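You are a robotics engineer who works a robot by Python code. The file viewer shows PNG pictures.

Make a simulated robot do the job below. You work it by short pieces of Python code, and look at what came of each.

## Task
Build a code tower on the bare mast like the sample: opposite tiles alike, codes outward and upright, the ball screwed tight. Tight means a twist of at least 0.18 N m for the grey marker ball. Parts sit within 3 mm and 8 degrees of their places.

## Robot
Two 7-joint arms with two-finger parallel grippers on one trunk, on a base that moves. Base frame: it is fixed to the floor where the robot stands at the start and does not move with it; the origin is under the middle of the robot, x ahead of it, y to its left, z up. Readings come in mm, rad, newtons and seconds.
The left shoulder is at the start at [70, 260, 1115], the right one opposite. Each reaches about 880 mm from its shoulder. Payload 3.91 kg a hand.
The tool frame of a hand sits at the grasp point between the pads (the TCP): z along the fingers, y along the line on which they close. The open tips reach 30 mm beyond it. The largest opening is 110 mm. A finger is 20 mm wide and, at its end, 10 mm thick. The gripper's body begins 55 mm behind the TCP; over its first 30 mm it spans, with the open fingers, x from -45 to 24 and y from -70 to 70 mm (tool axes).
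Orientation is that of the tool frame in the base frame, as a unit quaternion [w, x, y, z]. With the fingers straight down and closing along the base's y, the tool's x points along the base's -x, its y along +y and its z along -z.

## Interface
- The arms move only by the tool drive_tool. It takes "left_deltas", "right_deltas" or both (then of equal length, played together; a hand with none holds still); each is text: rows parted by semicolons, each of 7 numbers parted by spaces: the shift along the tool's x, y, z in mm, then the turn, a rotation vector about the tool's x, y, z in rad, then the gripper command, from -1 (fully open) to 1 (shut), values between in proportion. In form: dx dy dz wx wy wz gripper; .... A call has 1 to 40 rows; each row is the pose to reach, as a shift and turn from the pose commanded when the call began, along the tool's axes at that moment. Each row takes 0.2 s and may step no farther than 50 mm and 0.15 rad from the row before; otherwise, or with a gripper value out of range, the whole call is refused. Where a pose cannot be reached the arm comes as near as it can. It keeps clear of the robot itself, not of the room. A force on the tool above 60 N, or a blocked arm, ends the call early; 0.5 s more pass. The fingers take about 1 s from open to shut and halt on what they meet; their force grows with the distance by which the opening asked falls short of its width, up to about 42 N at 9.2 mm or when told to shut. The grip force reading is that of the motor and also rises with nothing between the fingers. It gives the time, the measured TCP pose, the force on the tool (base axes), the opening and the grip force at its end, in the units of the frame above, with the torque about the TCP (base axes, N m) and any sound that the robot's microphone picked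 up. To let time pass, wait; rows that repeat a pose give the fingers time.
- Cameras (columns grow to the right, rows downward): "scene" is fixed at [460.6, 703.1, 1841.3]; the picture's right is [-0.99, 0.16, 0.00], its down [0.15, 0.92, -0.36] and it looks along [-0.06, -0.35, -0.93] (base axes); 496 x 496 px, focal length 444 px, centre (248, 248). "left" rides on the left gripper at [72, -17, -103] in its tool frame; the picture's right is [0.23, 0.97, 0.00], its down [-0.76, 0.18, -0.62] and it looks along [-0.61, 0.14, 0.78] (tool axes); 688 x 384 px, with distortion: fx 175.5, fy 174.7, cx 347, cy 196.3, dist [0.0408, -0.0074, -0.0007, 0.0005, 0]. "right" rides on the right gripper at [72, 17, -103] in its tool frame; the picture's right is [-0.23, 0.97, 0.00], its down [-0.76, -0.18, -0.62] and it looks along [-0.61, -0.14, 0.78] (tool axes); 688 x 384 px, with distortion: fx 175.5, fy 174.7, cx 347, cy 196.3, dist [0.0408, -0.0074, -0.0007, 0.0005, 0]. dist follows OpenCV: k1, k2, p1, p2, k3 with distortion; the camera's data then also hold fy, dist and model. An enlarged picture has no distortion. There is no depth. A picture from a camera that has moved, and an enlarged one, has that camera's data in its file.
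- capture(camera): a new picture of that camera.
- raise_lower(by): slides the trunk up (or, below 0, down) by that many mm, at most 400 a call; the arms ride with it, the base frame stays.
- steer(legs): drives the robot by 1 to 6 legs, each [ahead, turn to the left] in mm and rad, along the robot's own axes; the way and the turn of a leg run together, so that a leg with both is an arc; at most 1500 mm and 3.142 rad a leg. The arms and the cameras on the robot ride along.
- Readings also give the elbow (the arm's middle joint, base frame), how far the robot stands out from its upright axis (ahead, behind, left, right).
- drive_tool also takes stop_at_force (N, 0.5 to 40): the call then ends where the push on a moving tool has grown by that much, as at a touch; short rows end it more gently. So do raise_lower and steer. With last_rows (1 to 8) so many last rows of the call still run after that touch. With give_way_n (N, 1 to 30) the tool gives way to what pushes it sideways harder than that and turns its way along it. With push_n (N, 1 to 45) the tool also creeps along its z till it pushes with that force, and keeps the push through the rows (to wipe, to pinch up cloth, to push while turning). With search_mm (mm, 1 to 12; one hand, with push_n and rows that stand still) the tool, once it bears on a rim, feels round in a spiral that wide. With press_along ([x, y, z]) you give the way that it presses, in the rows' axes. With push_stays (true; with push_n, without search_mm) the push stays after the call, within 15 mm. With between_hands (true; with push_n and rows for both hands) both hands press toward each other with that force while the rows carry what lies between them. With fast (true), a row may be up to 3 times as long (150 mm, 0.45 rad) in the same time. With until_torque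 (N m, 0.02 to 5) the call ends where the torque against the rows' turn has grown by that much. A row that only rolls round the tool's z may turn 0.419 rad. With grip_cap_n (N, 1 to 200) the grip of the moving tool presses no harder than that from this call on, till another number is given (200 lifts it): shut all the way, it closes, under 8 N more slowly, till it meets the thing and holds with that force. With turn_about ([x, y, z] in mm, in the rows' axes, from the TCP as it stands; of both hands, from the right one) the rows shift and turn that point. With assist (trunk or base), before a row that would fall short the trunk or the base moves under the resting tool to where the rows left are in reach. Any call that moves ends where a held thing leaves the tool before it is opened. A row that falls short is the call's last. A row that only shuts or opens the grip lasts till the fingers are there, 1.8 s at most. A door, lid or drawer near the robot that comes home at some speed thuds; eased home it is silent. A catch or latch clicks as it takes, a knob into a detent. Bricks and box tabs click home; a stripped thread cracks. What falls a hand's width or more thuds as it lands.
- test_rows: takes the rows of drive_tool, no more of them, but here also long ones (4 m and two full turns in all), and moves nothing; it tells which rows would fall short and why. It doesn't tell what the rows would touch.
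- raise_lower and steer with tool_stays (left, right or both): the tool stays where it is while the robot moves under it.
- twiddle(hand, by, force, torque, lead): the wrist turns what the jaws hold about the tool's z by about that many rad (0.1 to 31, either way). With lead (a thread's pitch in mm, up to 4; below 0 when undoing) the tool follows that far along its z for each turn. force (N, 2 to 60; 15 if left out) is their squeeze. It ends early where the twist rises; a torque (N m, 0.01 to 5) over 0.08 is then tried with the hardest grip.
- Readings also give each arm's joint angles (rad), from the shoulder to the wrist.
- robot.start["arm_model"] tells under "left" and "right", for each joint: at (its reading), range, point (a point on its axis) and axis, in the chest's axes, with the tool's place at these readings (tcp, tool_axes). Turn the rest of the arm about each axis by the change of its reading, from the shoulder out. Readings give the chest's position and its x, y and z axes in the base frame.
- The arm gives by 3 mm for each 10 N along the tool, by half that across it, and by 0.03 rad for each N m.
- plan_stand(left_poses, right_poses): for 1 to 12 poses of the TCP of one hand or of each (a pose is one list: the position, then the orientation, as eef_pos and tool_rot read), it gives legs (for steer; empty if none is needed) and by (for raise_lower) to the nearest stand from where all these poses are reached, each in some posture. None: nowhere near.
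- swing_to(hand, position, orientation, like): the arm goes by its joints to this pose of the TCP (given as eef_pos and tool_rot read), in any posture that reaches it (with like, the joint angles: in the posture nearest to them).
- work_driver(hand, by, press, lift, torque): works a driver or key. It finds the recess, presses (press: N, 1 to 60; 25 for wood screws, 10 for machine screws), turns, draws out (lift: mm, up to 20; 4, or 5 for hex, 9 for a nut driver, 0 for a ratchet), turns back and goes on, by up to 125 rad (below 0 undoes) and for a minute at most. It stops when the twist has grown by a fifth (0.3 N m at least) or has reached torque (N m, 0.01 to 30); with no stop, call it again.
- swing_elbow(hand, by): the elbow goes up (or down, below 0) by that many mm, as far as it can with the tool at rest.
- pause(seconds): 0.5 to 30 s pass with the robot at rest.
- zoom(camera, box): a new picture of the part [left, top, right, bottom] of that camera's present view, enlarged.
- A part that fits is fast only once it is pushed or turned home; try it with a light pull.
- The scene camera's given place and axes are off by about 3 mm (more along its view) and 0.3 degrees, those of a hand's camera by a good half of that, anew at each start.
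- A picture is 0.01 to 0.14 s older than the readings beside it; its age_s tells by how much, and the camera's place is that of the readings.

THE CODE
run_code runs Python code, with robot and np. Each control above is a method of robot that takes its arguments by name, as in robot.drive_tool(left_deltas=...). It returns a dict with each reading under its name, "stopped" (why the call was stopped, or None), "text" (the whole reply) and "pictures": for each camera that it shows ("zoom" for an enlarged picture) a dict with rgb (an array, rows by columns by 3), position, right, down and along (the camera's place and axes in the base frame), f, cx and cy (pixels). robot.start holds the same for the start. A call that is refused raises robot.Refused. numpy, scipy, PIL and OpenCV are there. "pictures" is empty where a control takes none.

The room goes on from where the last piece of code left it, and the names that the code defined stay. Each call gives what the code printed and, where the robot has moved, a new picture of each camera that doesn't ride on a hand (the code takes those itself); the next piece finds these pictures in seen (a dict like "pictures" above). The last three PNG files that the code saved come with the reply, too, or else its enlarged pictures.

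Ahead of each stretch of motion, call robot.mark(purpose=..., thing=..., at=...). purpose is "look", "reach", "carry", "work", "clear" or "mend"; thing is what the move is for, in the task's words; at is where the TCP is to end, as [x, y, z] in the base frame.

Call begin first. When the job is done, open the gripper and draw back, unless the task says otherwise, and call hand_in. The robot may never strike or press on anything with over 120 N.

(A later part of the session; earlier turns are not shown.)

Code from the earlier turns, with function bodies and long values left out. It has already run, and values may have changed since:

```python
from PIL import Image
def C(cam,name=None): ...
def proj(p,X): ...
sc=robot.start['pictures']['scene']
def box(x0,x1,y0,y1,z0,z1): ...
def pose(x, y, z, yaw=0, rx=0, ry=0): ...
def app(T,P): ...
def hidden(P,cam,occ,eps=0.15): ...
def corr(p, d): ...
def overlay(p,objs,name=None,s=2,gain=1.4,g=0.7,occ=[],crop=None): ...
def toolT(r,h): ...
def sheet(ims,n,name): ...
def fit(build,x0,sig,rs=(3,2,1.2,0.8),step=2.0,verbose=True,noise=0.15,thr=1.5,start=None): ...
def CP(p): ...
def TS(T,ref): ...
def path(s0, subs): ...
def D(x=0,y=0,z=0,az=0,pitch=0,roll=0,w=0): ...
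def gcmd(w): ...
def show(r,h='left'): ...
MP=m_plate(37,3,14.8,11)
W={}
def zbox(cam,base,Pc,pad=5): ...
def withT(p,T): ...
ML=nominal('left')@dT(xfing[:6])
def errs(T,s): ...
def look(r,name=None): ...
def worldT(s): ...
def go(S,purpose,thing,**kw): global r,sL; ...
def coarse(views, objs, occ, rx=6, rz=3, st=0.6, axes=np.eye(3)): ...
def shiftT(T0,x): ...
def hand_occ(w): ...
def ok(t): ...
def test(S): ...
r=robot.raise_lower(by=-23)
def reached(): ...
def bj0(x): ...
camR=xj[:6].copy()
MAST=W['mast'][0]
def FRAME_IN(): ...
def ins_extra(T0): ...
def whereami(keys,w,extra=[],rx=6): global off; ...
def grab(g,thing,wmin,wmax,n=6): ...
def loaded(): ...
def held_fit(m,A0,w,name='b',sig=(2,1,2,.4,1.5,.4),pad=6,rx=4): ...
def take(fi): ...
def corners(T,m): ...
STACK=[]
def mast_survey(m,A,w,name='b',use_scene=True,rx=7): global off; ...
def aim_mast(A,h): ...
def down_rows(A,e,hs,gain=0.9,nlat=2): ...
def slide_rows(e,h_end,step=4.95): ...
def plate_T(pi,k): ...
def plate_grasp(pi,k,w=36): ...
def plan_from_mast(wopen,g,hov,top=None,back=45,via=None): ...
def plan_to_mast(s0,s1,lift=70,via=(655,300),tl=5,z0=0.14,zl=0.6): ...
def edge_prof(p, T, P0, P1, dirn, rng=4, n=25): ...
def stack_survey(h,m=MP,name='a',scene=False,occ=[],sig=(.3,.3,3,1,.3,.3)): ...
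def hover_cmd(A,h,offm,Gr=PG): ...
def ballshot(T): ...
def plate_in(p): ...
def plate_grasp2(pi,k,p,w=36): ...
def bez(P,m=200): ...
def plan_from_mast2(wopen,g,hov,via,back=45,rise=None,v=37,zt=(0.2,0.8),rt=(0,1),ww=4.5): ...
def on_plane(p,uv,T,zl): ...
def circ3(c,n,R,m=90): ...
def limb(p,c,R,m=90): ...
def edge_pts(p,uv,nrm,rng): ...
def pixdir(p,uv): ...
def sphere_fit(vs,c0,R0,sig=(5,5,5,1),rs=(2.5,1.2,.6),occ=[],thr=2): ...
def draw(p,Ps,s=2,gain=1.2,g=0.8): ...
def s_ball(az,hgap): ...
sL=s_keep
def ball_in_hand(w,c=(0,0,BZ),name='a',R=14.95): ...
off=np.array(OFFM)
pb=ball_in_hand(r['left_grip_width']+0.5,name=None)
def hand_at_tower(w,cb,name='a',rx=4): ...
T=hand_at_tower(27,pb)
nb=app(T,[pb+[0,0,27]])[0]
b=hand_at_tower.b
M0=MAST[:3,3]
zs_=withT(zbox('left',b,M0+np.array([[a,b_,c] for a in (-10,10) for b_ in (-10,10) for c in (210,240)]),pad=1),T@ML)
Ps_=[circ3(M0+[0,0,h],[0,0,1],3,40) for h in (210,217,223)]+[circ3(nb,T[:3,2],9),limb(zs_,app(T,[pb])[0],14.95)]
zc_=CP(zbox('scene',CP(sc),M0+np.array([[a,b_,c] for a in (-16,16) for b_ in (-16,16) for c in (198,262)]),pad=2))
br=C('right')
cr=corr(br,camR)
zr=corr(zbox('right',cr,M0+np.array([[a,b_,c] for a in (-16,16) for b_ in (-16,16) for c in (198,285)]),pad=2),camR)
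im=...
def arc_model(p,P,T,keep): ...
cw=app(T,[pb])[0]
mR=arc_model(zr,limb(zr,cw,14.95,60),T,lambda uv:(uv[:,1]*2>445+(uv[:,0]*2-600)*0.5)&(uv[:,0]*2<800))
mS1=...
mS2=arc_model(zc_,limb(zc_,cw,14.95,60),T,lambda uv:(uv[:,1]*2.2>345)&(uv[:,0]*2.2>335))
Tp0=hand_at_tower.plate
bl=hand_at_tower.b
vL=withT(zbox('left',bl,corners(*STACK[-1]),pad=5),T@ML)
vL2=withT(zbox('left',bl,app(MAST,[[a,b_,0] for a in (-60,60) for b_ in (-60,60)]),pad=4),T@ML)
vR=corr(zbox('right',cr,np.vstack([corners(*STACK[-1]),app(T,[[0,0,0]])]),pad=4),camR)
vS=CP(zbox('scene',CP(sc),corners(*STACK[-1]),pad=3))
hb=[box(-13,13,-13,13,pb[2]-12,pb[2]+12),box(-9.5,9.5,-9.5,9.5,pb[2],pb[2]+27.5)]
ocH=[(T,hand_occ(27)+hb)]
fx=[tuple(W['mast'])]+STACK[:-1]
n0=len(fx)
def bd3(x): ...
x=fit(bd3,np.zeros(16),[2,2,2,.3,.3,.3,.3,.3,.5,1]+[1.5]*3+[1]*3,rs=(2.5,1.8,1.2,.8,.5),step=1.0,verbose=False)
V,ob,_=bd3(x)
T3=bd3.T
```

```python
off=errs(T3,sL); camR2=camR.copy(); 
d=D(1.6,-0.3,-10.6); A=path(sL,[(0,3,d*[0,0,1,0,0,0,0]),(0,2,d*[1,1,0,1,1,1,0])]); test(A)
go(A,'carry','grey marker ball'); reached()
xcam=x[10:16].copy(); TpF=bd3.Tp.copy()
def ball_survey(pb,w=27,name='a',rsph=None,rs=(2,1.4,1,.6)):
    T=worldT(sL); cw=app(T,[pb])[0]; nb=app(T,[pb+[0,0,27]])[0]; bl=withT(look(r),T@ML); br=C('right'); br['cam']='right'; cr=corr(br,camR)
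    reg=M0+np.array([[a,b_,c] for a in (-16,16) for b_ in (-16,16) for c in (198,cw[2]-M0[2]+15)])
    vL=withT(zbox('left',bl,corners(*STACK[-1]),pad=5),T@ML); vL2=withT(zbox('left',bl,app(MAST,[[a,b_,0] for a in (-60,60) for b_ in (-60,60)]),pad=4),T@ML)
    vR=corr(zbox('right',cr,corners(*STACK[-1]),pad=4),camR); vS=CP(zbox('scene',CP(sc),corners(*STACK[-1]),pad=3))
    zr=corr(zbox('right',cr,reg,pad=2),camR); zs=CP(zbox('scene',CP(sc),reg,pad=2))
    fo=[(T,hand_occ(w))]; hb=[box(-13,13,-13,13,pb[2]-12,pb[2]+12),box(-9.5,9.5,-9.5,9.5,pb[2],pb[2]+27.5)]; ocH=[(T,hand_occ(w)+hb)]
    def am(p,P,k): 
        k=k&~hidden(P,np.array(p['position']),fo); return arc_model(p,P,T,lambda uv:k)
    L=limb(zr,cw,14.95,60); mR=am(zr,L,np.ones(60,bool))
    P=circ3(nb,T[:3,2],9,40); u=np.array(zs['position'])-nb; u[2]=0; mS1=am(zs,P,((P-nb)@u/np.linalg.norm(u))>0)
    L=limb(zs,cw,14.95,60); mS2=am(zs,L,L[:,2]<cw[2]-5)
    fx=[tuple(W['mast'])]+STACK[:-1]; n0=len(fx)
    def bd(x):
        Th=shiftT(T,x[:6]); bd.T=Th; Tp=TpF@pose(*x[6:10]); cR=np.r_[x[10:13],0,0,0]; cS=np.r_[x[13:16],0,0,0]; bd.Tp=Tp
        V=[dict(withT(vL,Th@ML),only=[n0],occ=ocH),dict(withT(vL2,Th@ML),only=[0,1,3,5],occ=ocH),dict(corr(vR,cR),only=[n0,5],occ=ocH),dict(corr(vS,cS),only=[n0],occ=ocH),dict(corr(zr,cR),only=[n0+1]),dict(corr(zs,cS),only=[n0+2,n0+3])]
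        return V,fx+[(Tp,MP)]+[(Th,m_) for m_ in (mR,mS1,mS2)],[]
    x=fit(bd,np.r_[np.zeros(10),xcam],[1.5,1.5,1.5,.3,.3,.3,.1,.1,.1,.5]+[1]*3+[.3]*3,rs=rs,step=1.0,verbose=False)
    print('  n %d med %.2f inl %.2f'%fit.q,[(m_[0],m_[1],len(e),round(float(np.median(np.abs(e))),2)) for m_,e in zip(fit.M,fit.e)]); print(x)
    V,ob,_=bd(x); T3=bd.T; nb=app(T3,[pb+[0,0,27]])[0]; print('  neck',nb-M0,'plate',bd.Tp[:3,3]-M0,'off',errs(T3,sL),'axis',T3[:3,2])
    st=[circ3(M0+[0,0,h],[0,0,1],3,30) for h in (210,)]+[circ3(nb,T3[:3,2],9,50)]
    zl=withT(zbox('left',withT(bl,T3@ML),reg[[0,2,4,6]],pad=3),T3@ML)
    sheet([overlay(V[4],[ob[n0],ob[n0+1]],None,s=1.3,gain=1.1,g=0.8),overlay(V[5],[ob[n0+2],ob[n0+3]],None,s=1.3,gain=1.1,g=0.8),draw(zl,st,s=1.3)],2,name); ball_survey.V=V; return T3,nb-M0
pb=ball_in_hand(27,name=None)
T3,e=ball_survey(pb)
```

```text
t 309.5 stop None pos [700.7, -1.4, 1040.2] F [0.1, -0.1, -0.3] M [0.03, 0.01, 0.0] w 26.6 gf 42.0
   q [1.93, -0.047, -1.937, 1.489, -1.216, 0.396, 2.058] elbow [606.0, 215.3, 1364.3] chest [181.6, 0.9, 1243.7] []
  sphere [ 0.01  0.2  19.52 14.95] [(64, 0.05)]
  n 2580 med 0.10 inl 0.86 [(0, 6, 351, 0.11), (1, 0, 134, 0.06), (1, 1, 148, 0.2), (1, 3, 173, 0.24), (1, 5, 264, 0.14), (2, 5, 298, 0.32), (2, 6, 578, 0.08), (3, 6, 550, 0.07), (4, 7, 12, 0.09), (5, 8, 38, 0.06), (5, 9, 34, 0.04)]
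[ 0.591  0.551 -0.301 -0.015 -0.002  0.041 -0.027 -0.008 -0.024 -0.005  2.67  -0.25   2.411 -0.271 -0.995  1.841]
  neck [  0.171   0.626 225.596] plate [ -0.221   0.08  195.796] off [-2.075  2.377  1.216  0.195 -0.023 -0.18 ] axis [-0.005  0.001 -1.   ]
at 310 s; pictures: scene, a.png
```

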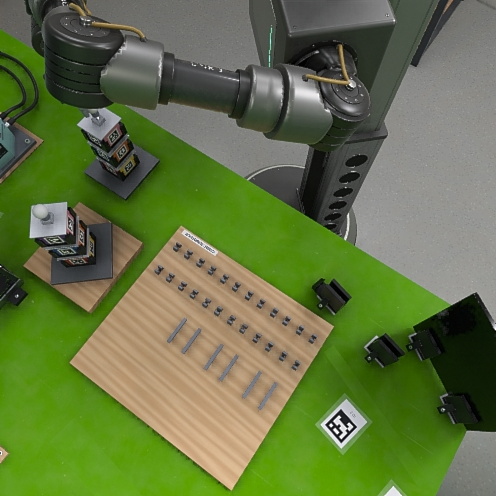

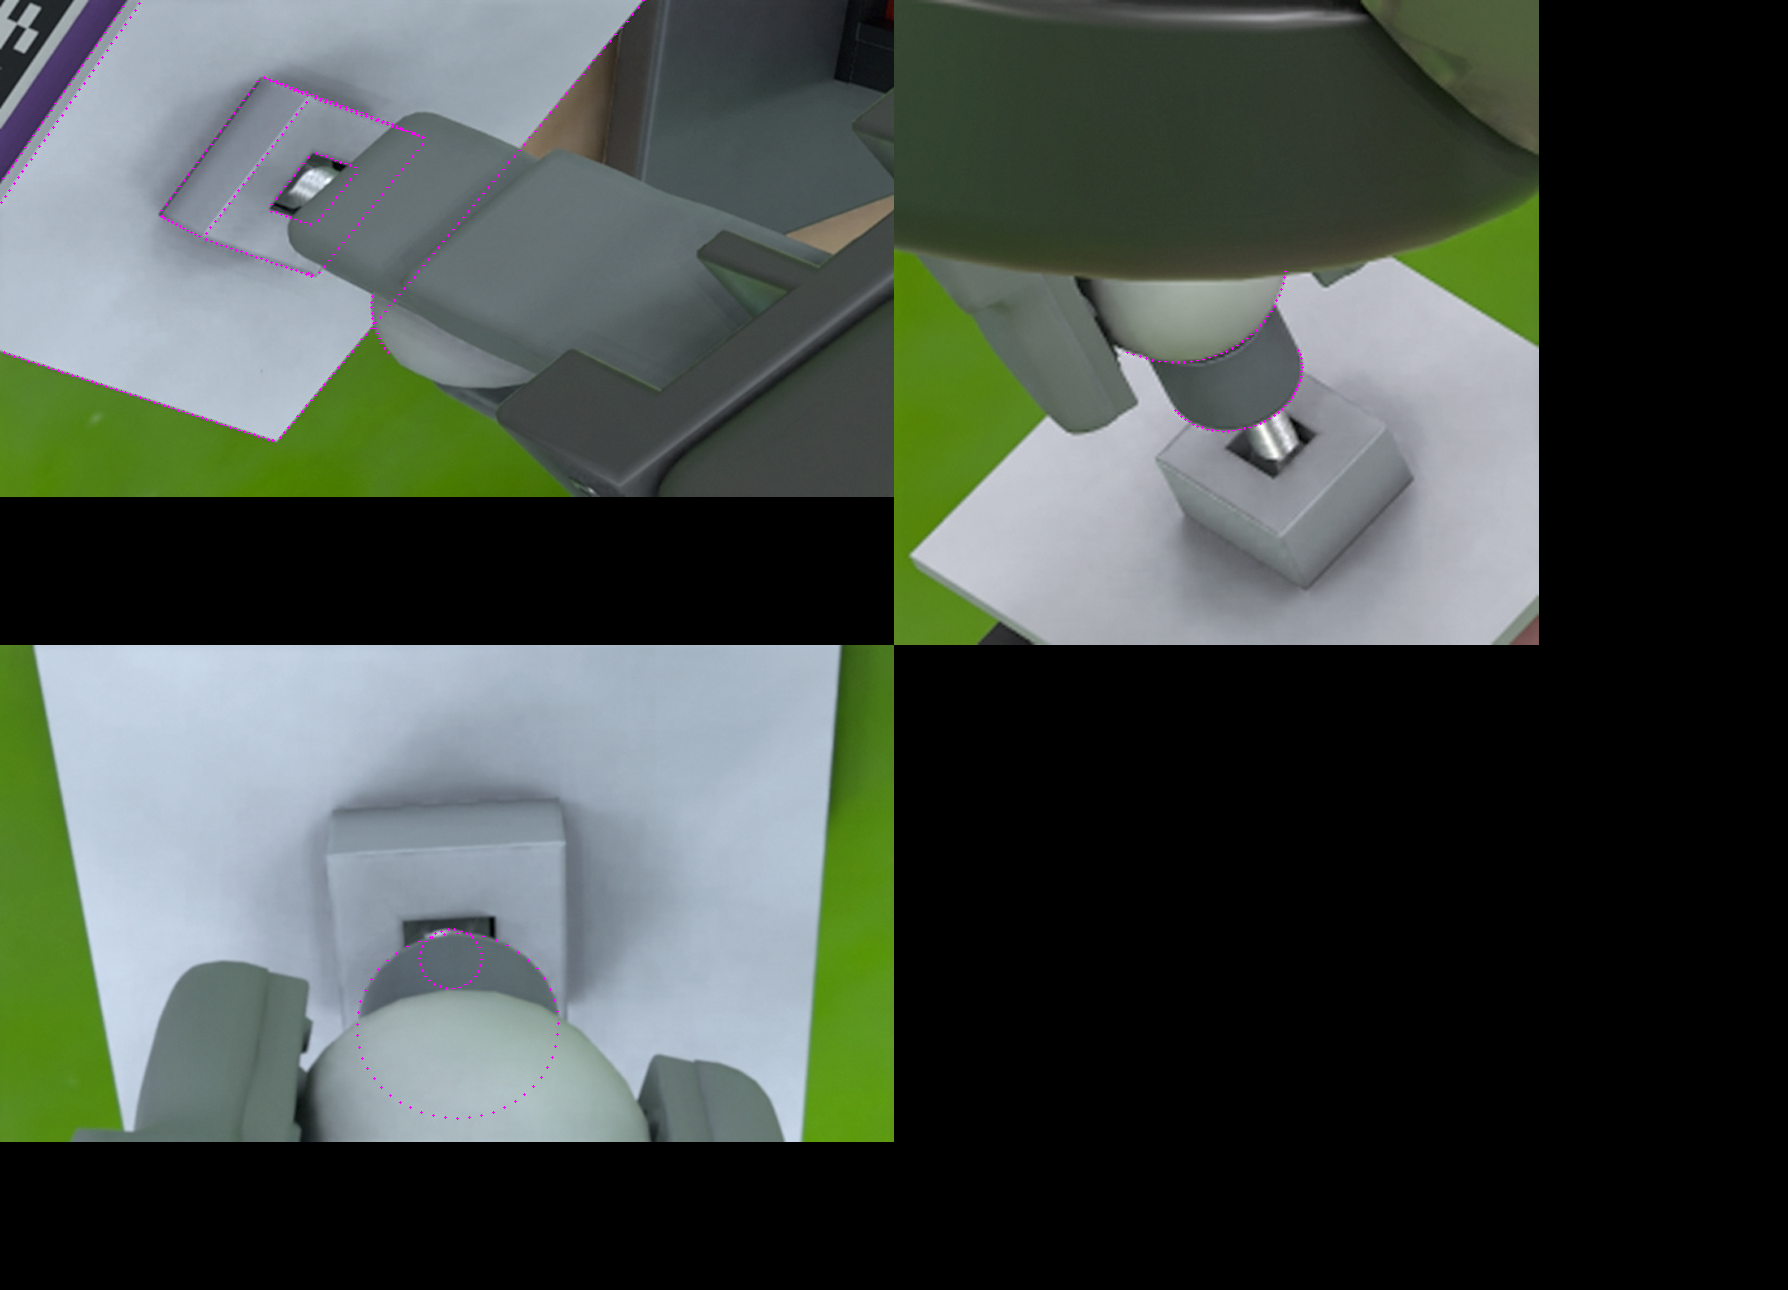

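```python
off=errs(T3,sL); s_top=sL.copy(); e_top=e.copy()
dz=np.r_[0.6,1.2,np.arange(2,15.1,1.0)]
S=np.array([sL+D(-0.25*min(1,(i+1)/2),-0.5*min(1,(i+1)/2),-z_) for i,z_ in enumerate(dz)]); test(S)
go(S,'carry','grey marker ball',stop_at_force=3); print(r['text'])
```

```text
t 311.2 stop stopped in row 6 (left hand): the force on the tool changed by as much as was asked; the commanded pose now lies on the row's line, as far along as the tool got pos [701.5, -2.6, 1038.6] F [-0.8, -0.2, 0.9] M [0.01, 0.01, -0.05] w 26.6 gf 41.4
   q [1.927, -0.051, -1.937, 1.484, -1.216, 0.394, 2.056] elbow [610.7, 213.3, 1366.6] chest [181.5, 1.1, 1243.6] []
time: 311.2
left_eef_pos: [701.5, -2.6, 1038.6]
left_tool_rot: [-0.002, 0.502, 0.865, -0.001]
left_contact_force: [-0.8, -0.2, 0.9]
left_wrist_torque: [0.01, 0.01, -0.05]
left_grip_width: 26.6
left_finger_force: 41.4
left_joint angles: [1.927, -0.051, -1.937, 1.484, -1.216, 0.394, 2.056]
left_elbow: [610.7, 213.3, 1366.6]
right_eef_pos: [542.7, -240.0, 1230.5]
right_tool_rot: [-0.002, 0.13, 0.992, -0.001]
right_contact_force: [0.3, -0.9, -0.3]
right_wrist_torque: [-0.04, 0.03, -0.01]
right_grip_width: 110.2
right_finger_force: 0.1
right_joint angles: [2.564, 0.658, -1.899, 2.302, -1.272, 0.78, -2.82]
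right_elbow: [432.8, -466.2, 1503.2]
left joints allow a turn about the tool's z of: [5.411, -1.047]
trunk travel left (down, up): [-753.0, 187.0]
robot x, y, heading: [178.2, 1.9, 0.003]
stands out: [582.0, 284.0, 323.0, 543.0]
chest position: [181.5, 1.1, 1243.6]
chest axes: [[1.0, 0.002, 0.0], [-0.002, 1.0, 0.0001], [0.0, -0.0001, 1.0]]
stopped in row 6 (left hand): the force on the tool changed by as much as was asked; the commanded pose now lies on the row's line, as far along as the tool got
at 311 s; pictures: scene
```

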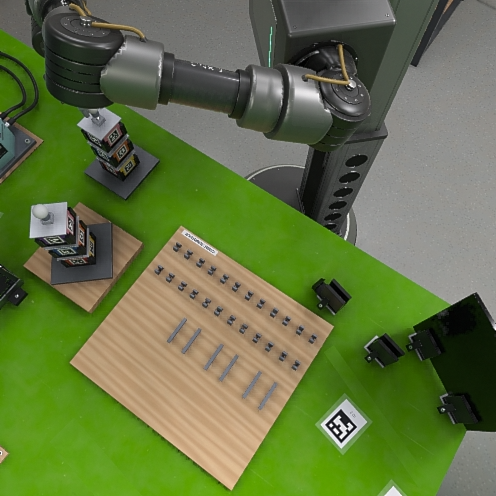

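```python
sL=S[5].copy(); sL[2]=s_top[2]-2.2
pb2=ball_in_hand(27,name=None)
T3,e=ball_survey(pb2); print(e-e_top)
```

```text
sphere [ 0.01  0.18 19.52 14.95] [(64, 0.06)]
  n 2544 med 0.10 inl 0.86 [(0, 6, 345, 0.1), (1, 0, 137, 0.06), (1, 1, 148, 0.19), (1, 3, 168, 0.24), (1, 5, 267, 0.13), (2, 5, 295, 0.31), (2, 6, 557, 0.09), (3, 6, 543, 0.07), (4, 7, 12, 0.19), (5, 8, 38, 0.06), (5, 9, 34, 0.05)]
[ 0.343 -0.594  0.479  0.021  0.051 -0.007 -0.033 -0.006 -0.007 -0.001  2.7   -0.326  2.357 -0.263 -1.     1.823]
  neck [  0.208  -0.467 223.877] plate [ -0.224   0.085 195.813] off [-1.732  1.782  1.695  0.215  0.028 -0.187] axis [-0.006  0.001 -1.   ]
[ 0.037 -1.093 -1.718]
at 311 s; pictures: a.png
```

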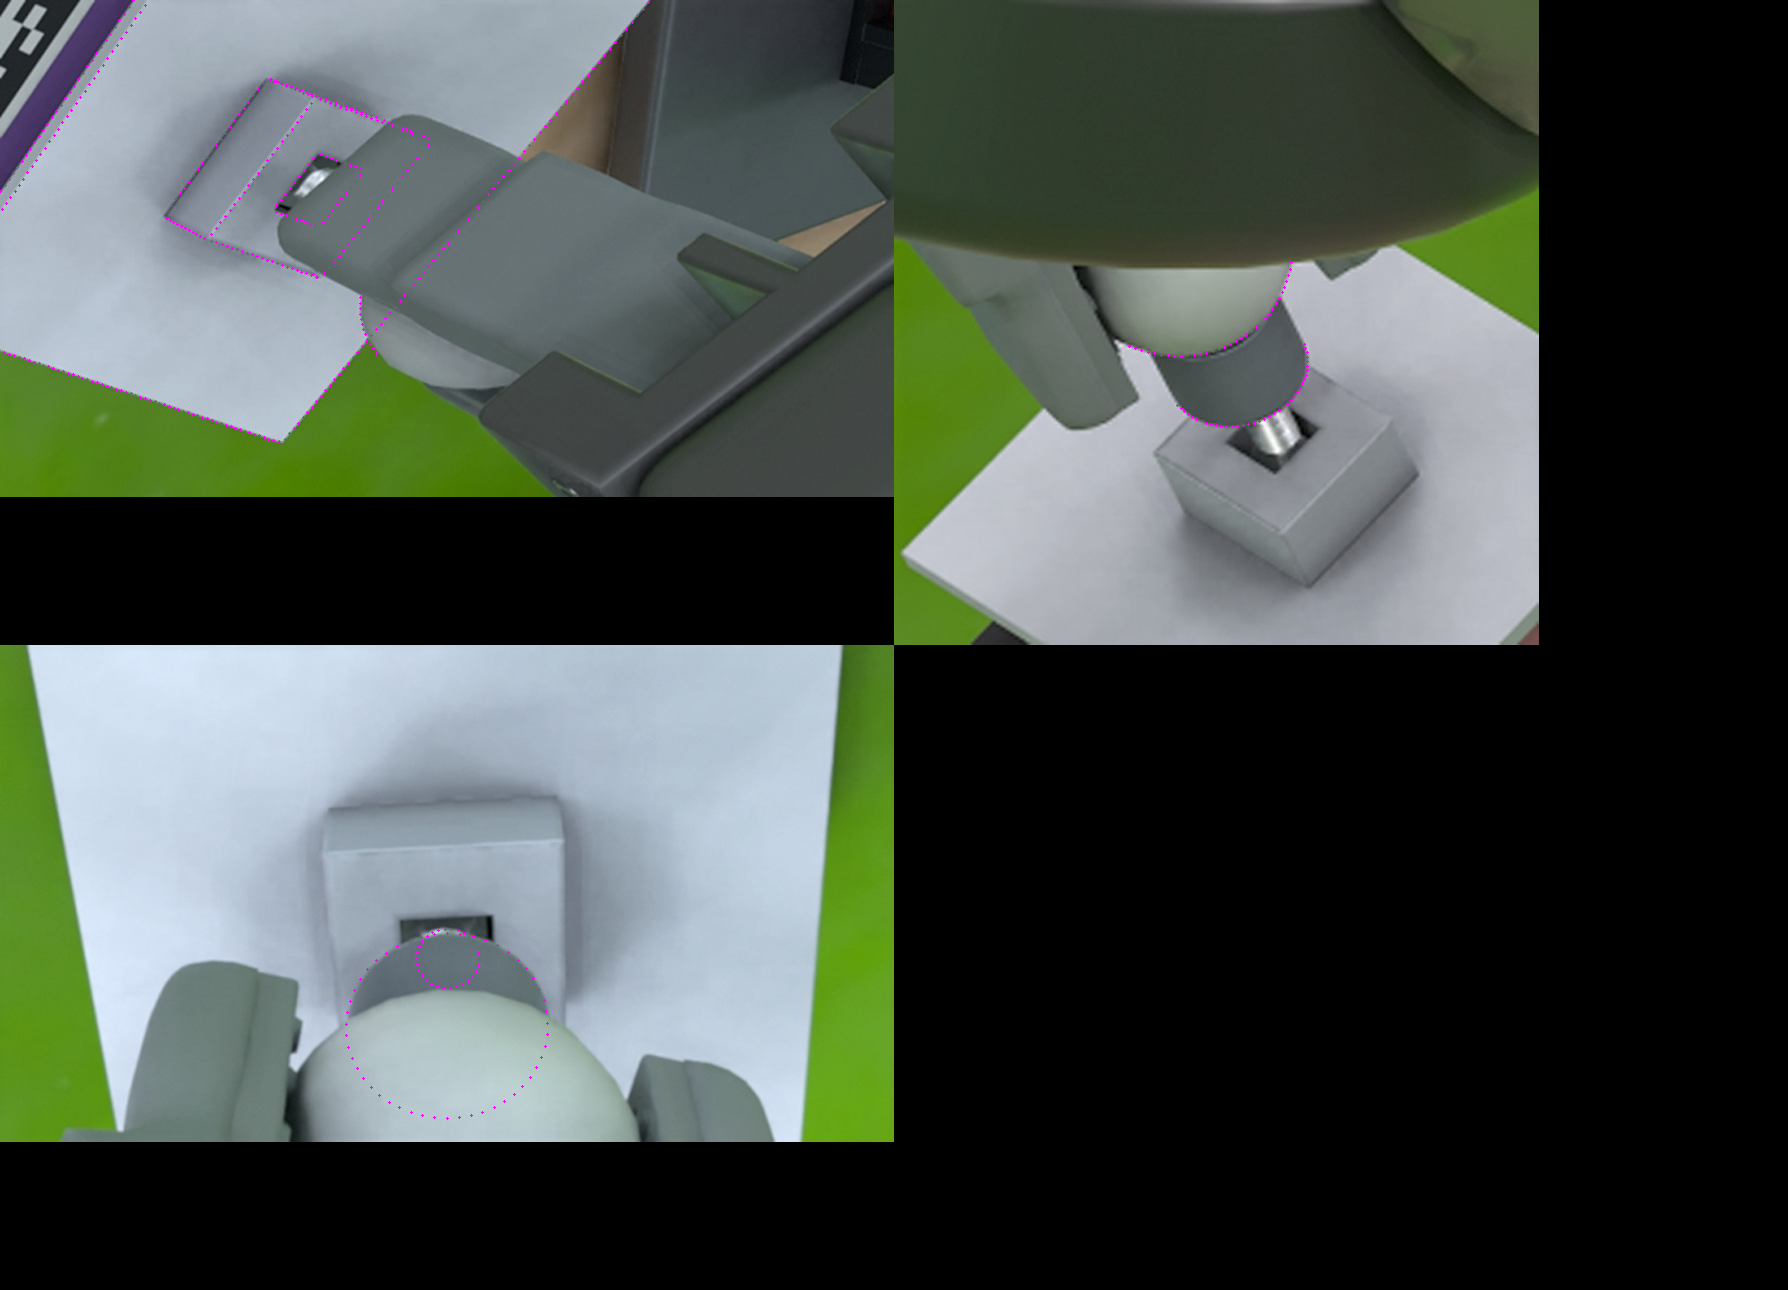

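```python
inc=[0.1,0.25]+[0.38]*12+[0.25,0.1]; ang=np.cumsum(inc); print(ang[-1])
txt='; '.join('0 0 0 0 0 %.4f 1'%a for a in ang)
print(robot.test_rows(left_deltas=txt)['text'])
robot.mark(purpose='work',thing='grey marker ball',at=[round(float(v),1) for v in sL[:3]-[0,0,1.5]])
r=robot.drive_tool(left_deltas=txt,push_n=5,until_torque=0.15); print(r['text'])
```

```text
5.259999999999999
every row is in reach
time: 314.8
left_eef_pos: [702.8, -0.4, 1029.8]
left_tool_rot: [0.0, 0.012, 1.0, 0.002]
left_contact_force: [-1.6, 3.4, 4.6]
left_wrist_torque: [0.22, 0.0, 0.03]
left_grip_width: 26.6
left_finger_force: 42.2
left_joint angles: [2.241, -0.283, -2.581, 1.606, -0.337, 0.609, -2.798]
left_elbow: [549.6, 138.0, 1445.7]
right_eef_pos: [541.8, -239.7, 1230.8]
right_tool_rot: [-0.002, 0.131, 0.991, -0.001]
right_contact_force: [0.1, 0.1, 0.6]
right_wrist_torque: [-0.02, -0.02, 0.01]
right_grip_width: 110.2
right_finger_force: 0.0
right_joint angles: [2.564, 0.658, -1.899, 2.302, -1.272, 0.78, -2.82]
right_elbow: [431.6, -468.5, 1506.4]
left joints allow a turn about the tool's z of: [0.175, -6.283]
trunk travel left (down, up): [-753.0, 187.0]
robot x, y, heading: [178.3, 1.9, 0.003]
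stands out: [572.0, 284.0, 331.0, 542.0]
chest position: [180.6, -0.5, 1243.4]
chest axes: [[1.0, 0.0018, 0.0006], [-0.0018, 1.0, -0.0003], [-0.0006, 0.0003, 1.0]]
at 315 s; pictures: scene
```

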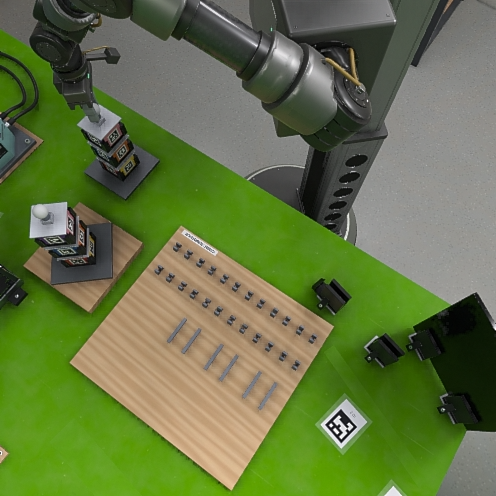

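```python
sL[3]=120-np.degrees(ang[-1]); sL[2]-=9.5
# the turn was about the tool's own z, so take the orientation from the reading
Tr=toolT(r,'left'); sL[3:6]=TS(Tr,[0,0,0,sL[3],0,0])[3:6]; print(sL)
off=np.array([-0.9,1.9,1.2,0.15,-0.2,0])
pb3=ball_in_hand(27,name='b')
zs=CP(zbox('scene',CP(sc),M0+np.array([[a,b_,c] for a in (-18,18) for b_ in (-18,18) for c in (198,262)]),pad=2))
br=C('right'); br['cam']='right'; cr=corr(br,camR); zr=corr(zbox('right',cr,M0+np.array([[a,b_,c] for a in (-18,18) for b_ in (-18,18) for c in (198,262)]),pad=2),camR)
zs_c=corr(zs,np.r_[xcam[3:],0,0,0]); zr_c=corr(zr,np.r_[xcam[:3],0,0,0])
Ps_=[circ3(M0+[0,0,h],[0,0,1],9,50) for h in (210.7,215.5)]
sheet([draw(zs_c,Ps_,s=1.6),draw(zr_c,Ps_,s=1.4)],2,'a')
```

```text
[ 704.06    -0.536 1028.522 -181.375    0.003   -0.229    0.   ]
  sphere [-0.07  0.28 19.67 14.95] [(64, 0.05)]
at 315 s; pictures: b.png, a.png
```

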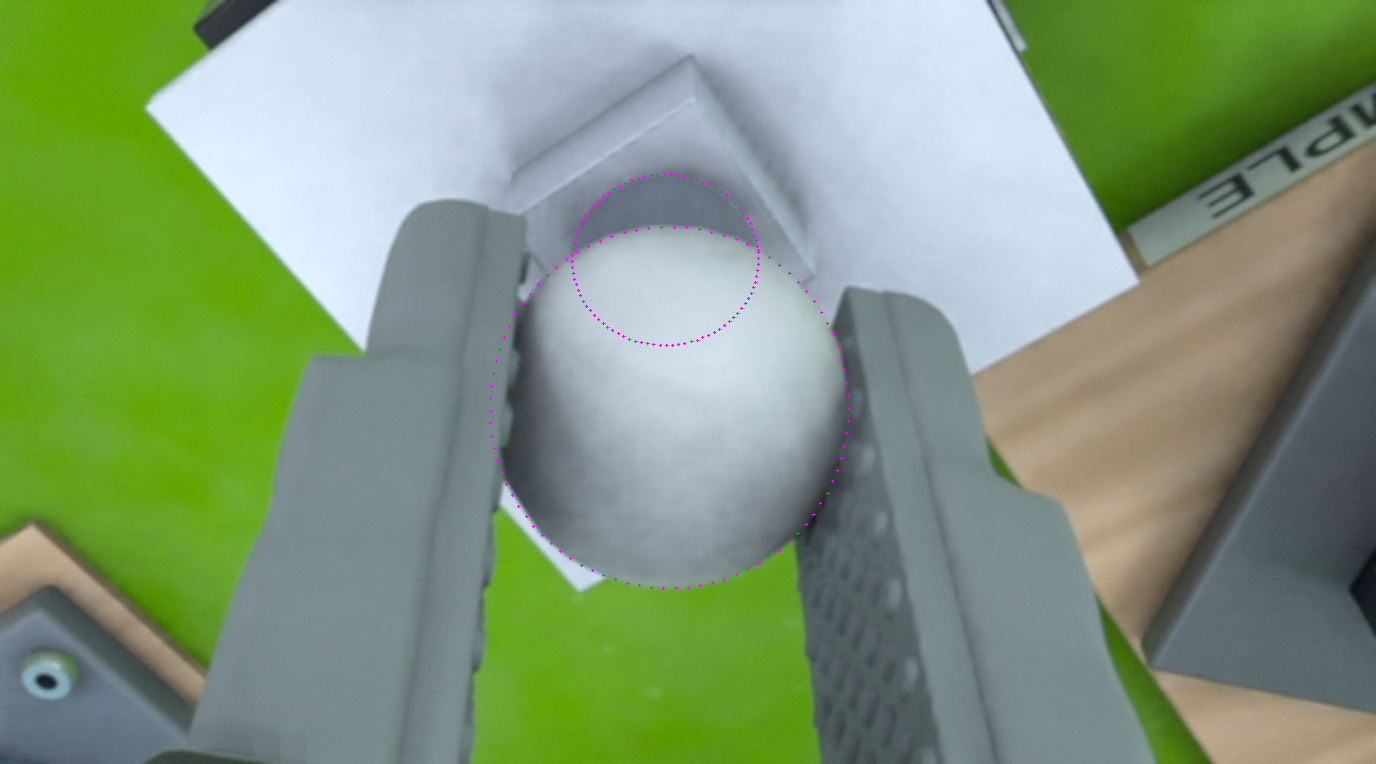

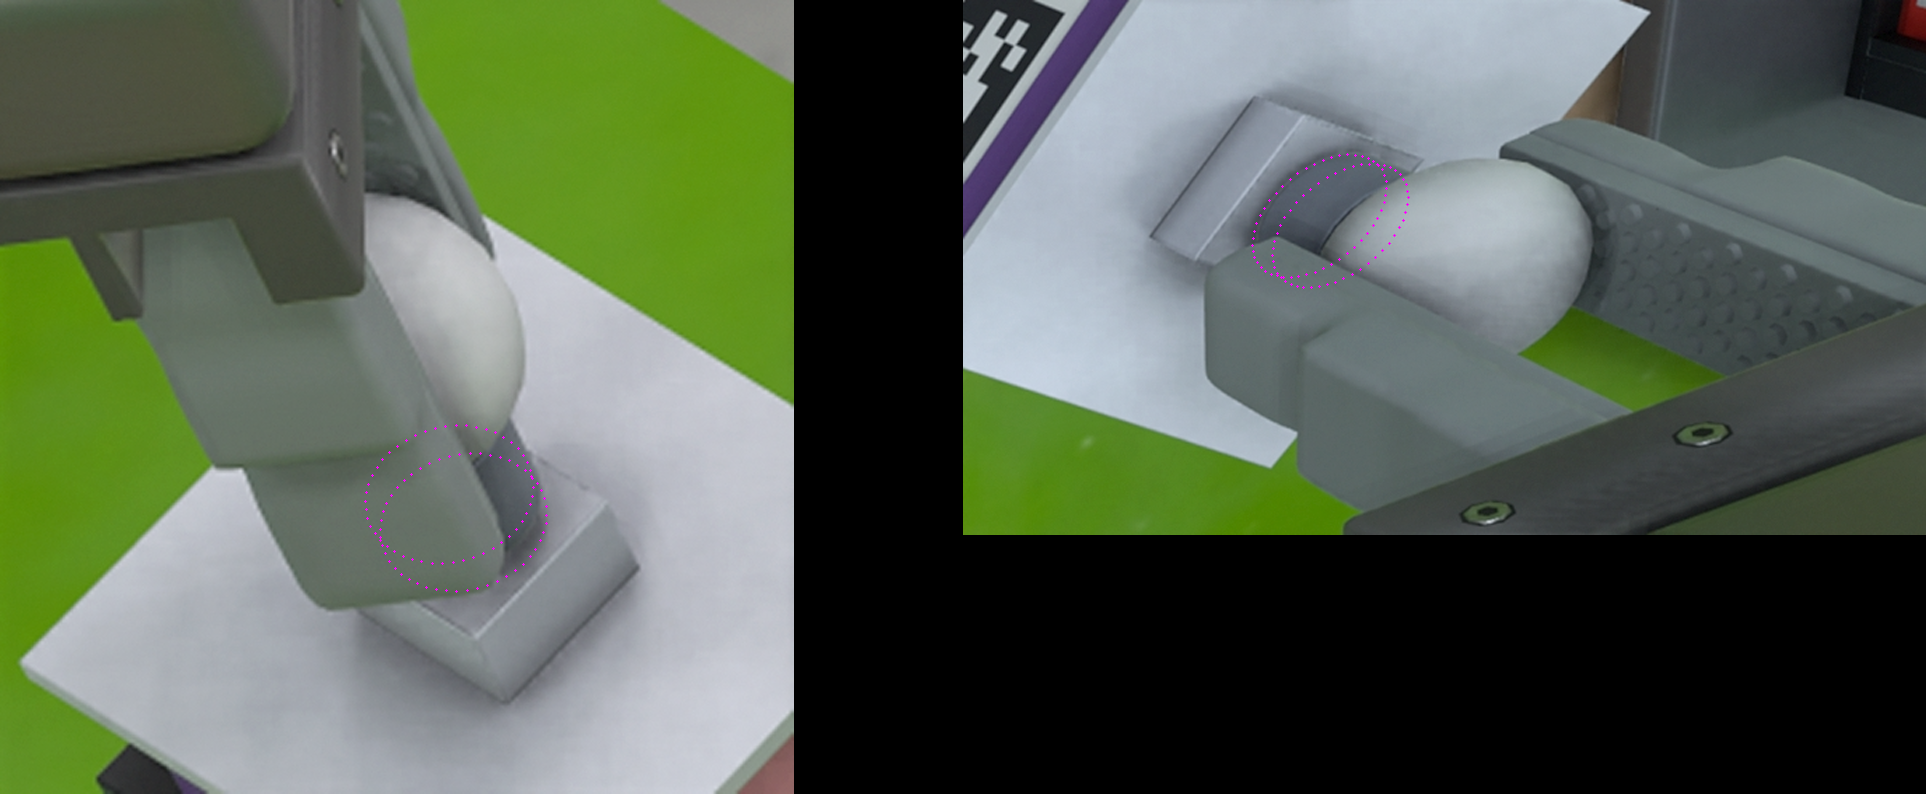

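```python
T=hand_at_tower(27,pb3,name=None,rx=3); print('left cam: neck',app(T,[pb3+[0,0,27]])[0]-M0); off=errs(T,sL)
T3,e=ball_survey(pb3,rs=(2.5,2,1.4,1,.6))
```

```text
n 2993 med 0.19 inl 0.81 [(0, 7, 259, 0.07), (1, 0, 231, 0.26), (1, 2, 267, 0.22), (1, 4, 273, 0.19), (1, 6, 253, 0.24), (2, 1, 1710, 0.19)] plate [ 0.412 -0.04   0.479  0.017] sd [0.05  0.053 0.058 0.014 0.013 0.007]
  off [-1.655  1.87   0.314  0.012  0.108  0.154] was [-0.9   1.9   1.2   0.15 -0.2   0.  ]
left cam: neck [  0.384  -0.057 212.843]
  n 3455 med 0.12 inl 0.84 [(0, 6, 438, 0.08), (1, 0, 339, 0.14), (1, 1, 412, 0.32), (1, 3, 414, 0.19), (1, 5, 457, 0.2), (2, 5, 283, 0.3), (2, 6, 502, 0.07), (3, 6, 516, 0.07), (4, 7, 68, 0.22), (5, 8, 16, 0.24), (5, 9, 10, 0.31)]
[-0.526  0.648 -0.304 -0.177 -0.156 -0.161  0.024 -0.034 -0.104 -0.006  3.136  0.925  1.121 -0.251 -0.977  1.912]
  neck [ -0.014   0.447 212.538] plate [ -0.202   0.026 195.716] off [-2.181  2.519  0.011 -0.165 -0.047 -0.007] axis [ 0.001  0.001 -1.   ]
at 315 s; pictures: a.png
```

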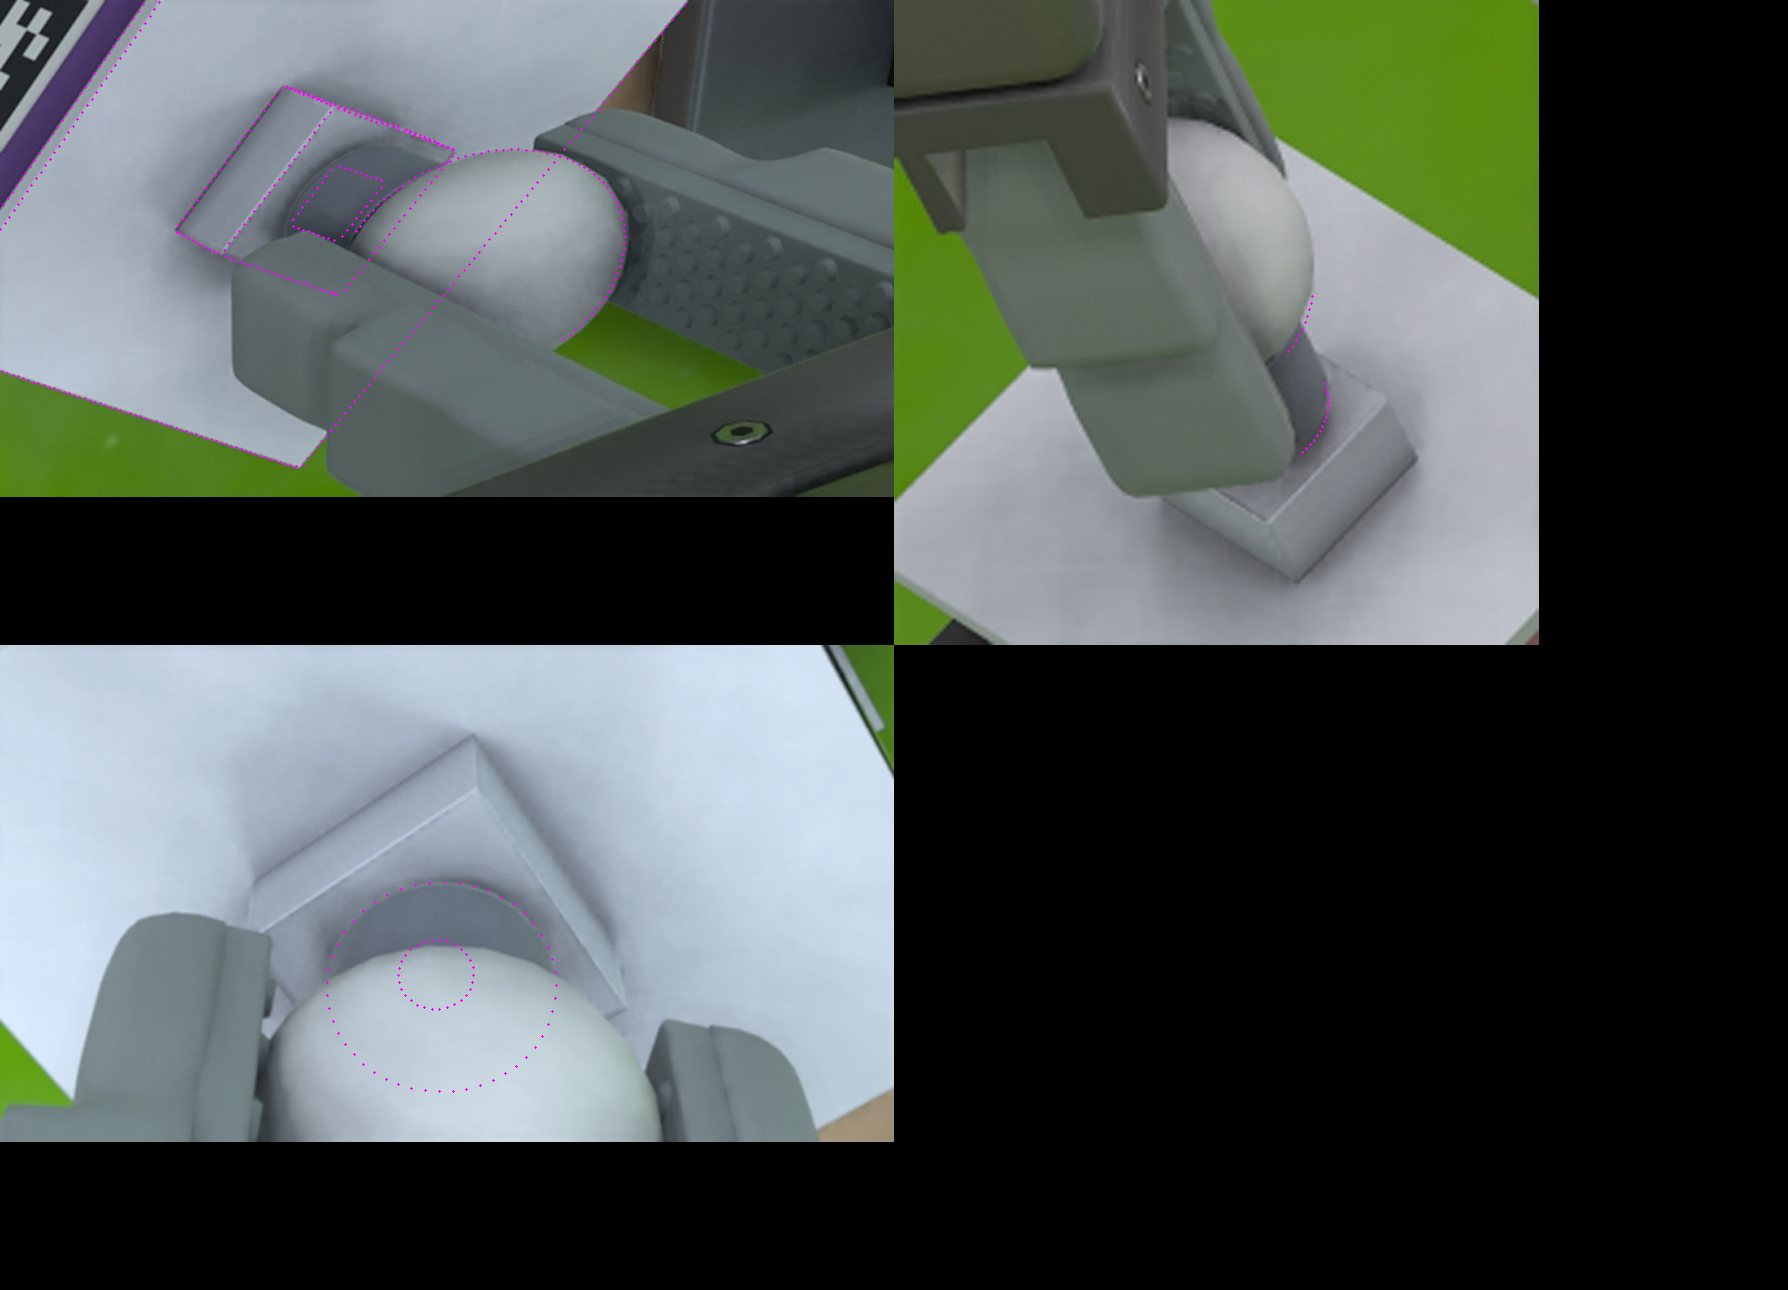

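```python
gw=gcmd(38); inc=[0.12,0.3]+[0.41]*5+[0.3,0.12]; ang2=np.cumsum(inc); n=len(inc)
txt='; '.join(['0 0 0 0 0 0 %.4f'%gw]+['%.3f %.3f %.3f 0 0 %.4f %.4f'%(0.3*(i+1)/n,0.5*(i+1)/n,-0.8*(i+1)/n,-a,gw) for i,a in enumerate(ang2)])
ok(robot.test_rows(left_deltas=txt)['text'])
robot.mark(purpose='work',thing='grey marker ball',at=[702.5,0.0,1027.5])
r=robot.drive_tool(left_deltas=txt); show(r); reached()
print([l for l in r['text'].split('\n') if 'allow' in l])
pb4=ball_in_hand(38,name='b')
assert abs(pb4[0])<1.5 and abs(pb4[1])<1.5
r=robot.twiddle(hand='left',by=22,force=15,torque=0.26,lead=1.0); print(r['text'])
```

```text
t 318.5 stop None pos [701.4, -1.0, 1027.9] F [0.0, 0.5, 0.2] M [0.03, 0.01, -0.02] w 37.6 gf 0.0
   q [1.908, -0.044, -1.937, 1.496, -1.21, 0.368, -0.304] elbow [607.7, 215.0, 1354.8] chest [180.4, -1.3, 1242.2] []
["left joints allow a turn about the tool's z of: [2.967, -3.316]"]
  sphere [-3.2  -0.83 18.62 14.95] [(90, 0.06)]
Traceback (most recent call last):
  File "code152", line 8, in <module>
    assert abs(pb4[0])<1.5 and abs(pb4[1])<1.5
           ^^^^^^^^^^^^^^^^^^^^^^^^^^^^^^^^^^^
AssertionError
at 319 s; pictures: scene, b.png
```

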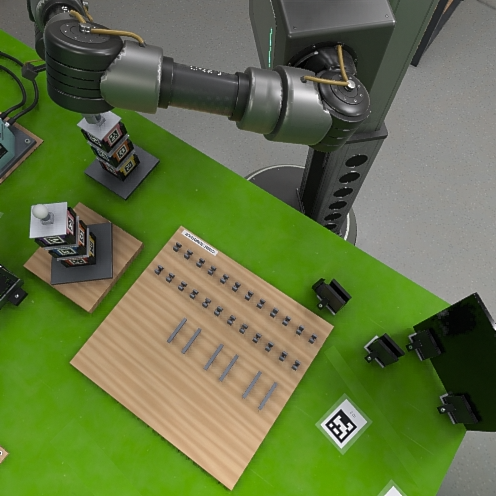

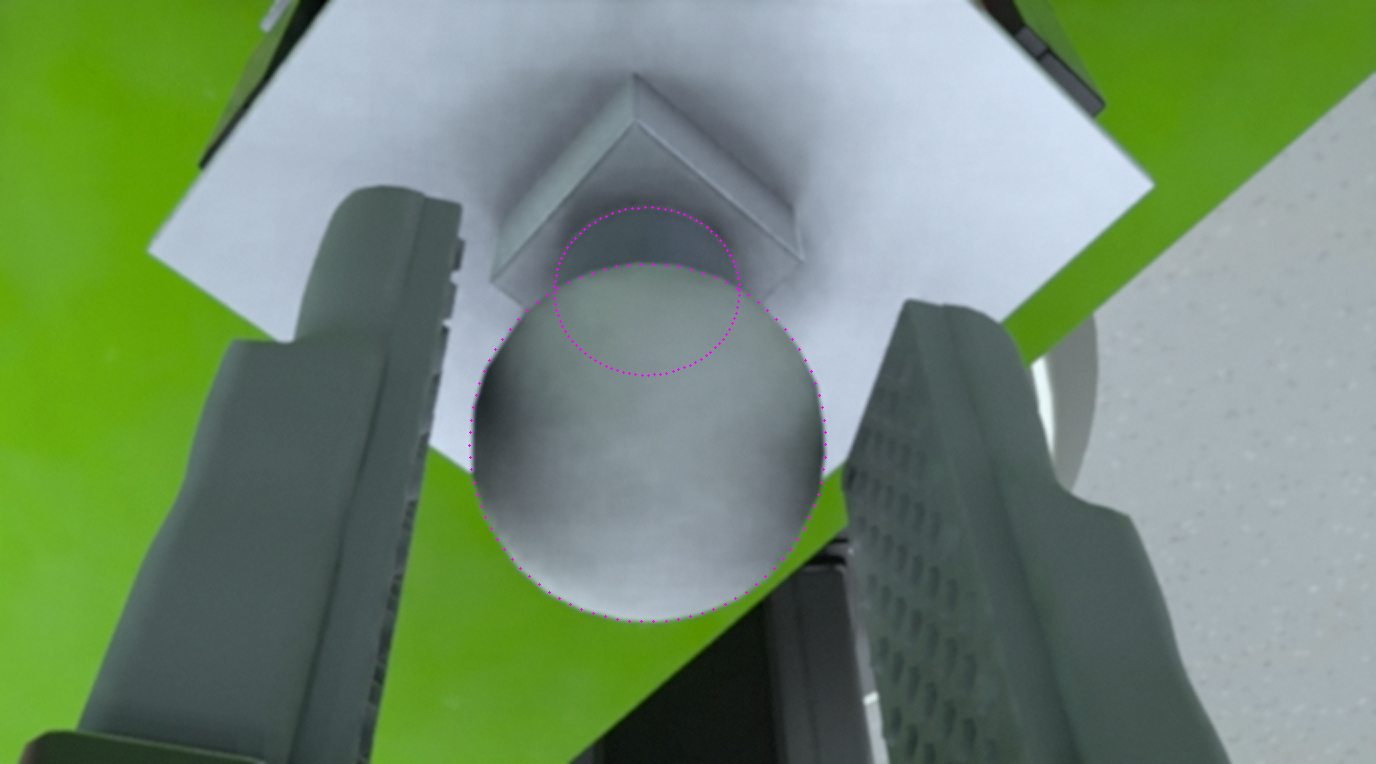

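```python
txt='; '.join('%.3f %.3f 0 0 0 0 %.4f'%(-1.2*k,-0.9*k,gw) for k in (0.6,1))
robot.mark(purpose='work',thing='grey marker ball',at=[700.6,0.3,1028.0])
r=robot.drive_tool(left_deltas=txt); show(r); reached()
pb4=ball_in_hand(38,name='b')
```

```text
t 319.4 stop None pos [700.5, 0.2, 1027.8] F [-0.5, 0.5, -0.6] M [0.02, 0.05, 0.0] w 37.6 gf 0.1
   q [1.908, -0.042, -1.936, 1.499, -1.21, 0.365, -0.302] elbow [612.9, 216.3, 1354.8] chest [182.2, 0.5, 1241.7] []
  sphere [-2.23  0.33 18.11 14.95] [(90, 0.07)]
at 319 s; pictures: scene, b.png
```

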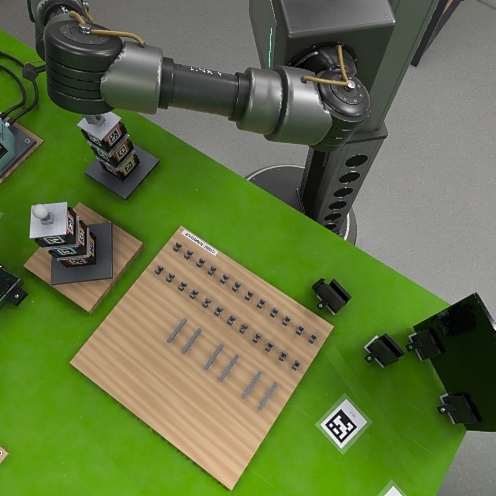

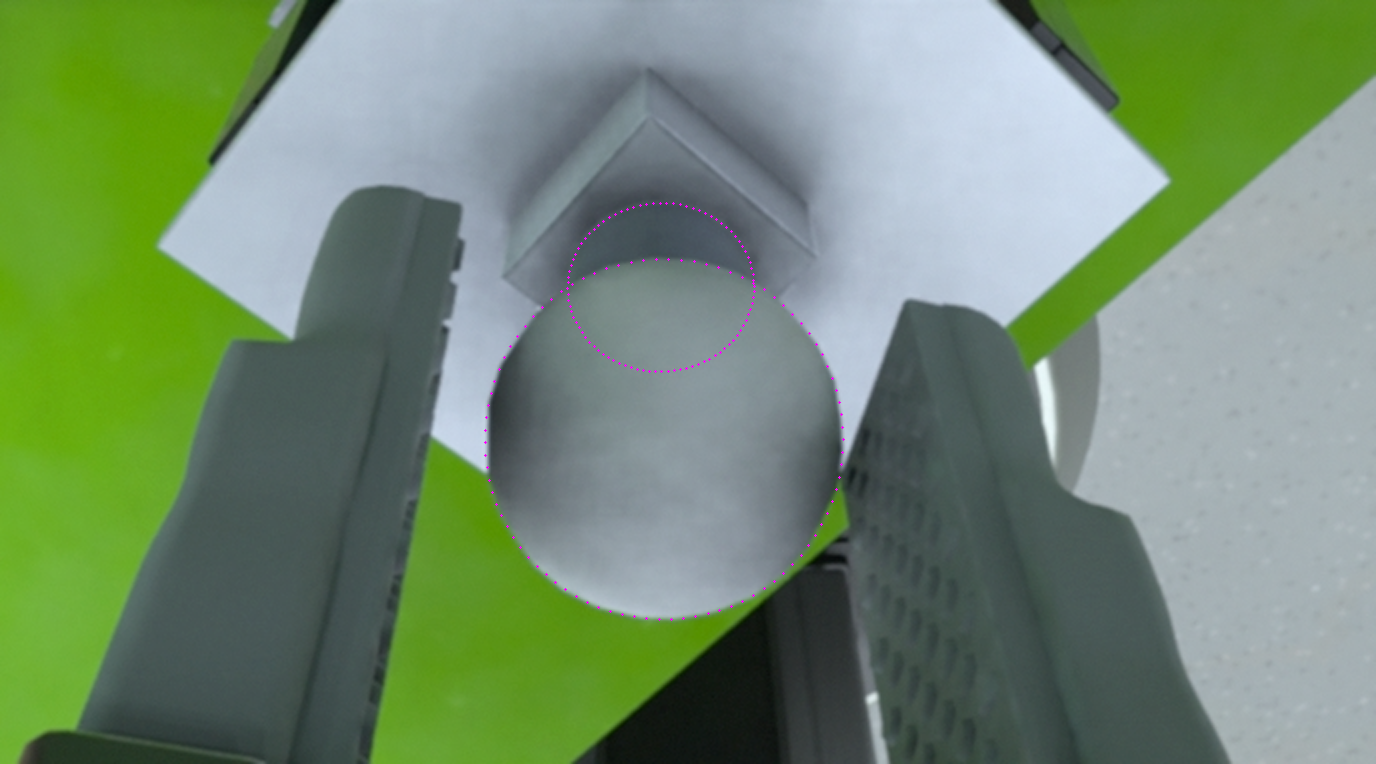

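```python
robot.mark(purpose='work',thing='grey marker ball',at=[700.5,0.2,1025.8])
r=robot.twiddle(hand='left',by=22,force=15,torque=0.26,lead=1.0); print(r['text'])
pb5=ball_in_hand(38,c=pb4,name='b')
```

```text
time: 379.5
left_eef_pos: [700.6, 0.1, 1026.7]
left_tool_rot: [-0.006, -0.114, 0.993, 0.005]
left_contact_force: [-0.2, 0.0, 0.4]
left_mean force: [-0.1, 0.26, -0.83]
left_wrist_torque: [-0.02, -0.01, -0.03]
left_grip_width: 44.4
left_finger_force: 0.0
left_joint angles: [1.977, -0.082, -2.07, 1.511, -1.07, 0.447, -2.885]
left_elbow: [601.2, 205.0, 1376.7]
right_eef_pos: [543.2, -239.5, 1230.2]
right_tool_rot: [-0.002, 0.13, 0.992, -0.001]
right_contact_force: [-0.6, -0.2, -0.3]
right_mean force: [0.1, -0.07, 0.07]
right_wrist_torque: [0.02, -0.03, 0.01]
right_grip_width: 110.2
right_finger_force: 0.0
right_joint angles: [2.567, 0.658, -1.899, 2.299, -1.276, 0.784, -2.824]
right_elbow: [432.1, -468.8, 1503.3]
trunk travel left (down, up): [-752.0, 188.0]
robot x, y, heading: [178.2, 1.9, 0.003]
stands out: [568.0, 284.0, 323.0, 543.0]
chest position: [182.2, 0.3, 1241.7]
chest axes: [[1.0, 0.002, -0.0002], [-0.002, 1.0, 0.0001], [0.0002, -0.0001, 1.0]]
fingers rolled: 18.326
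strokes: 7
  sphere [-1.01  0.47 18.52 14.95] [(90, 0.06)]
at 380 s; pictures: scene, b.png
```

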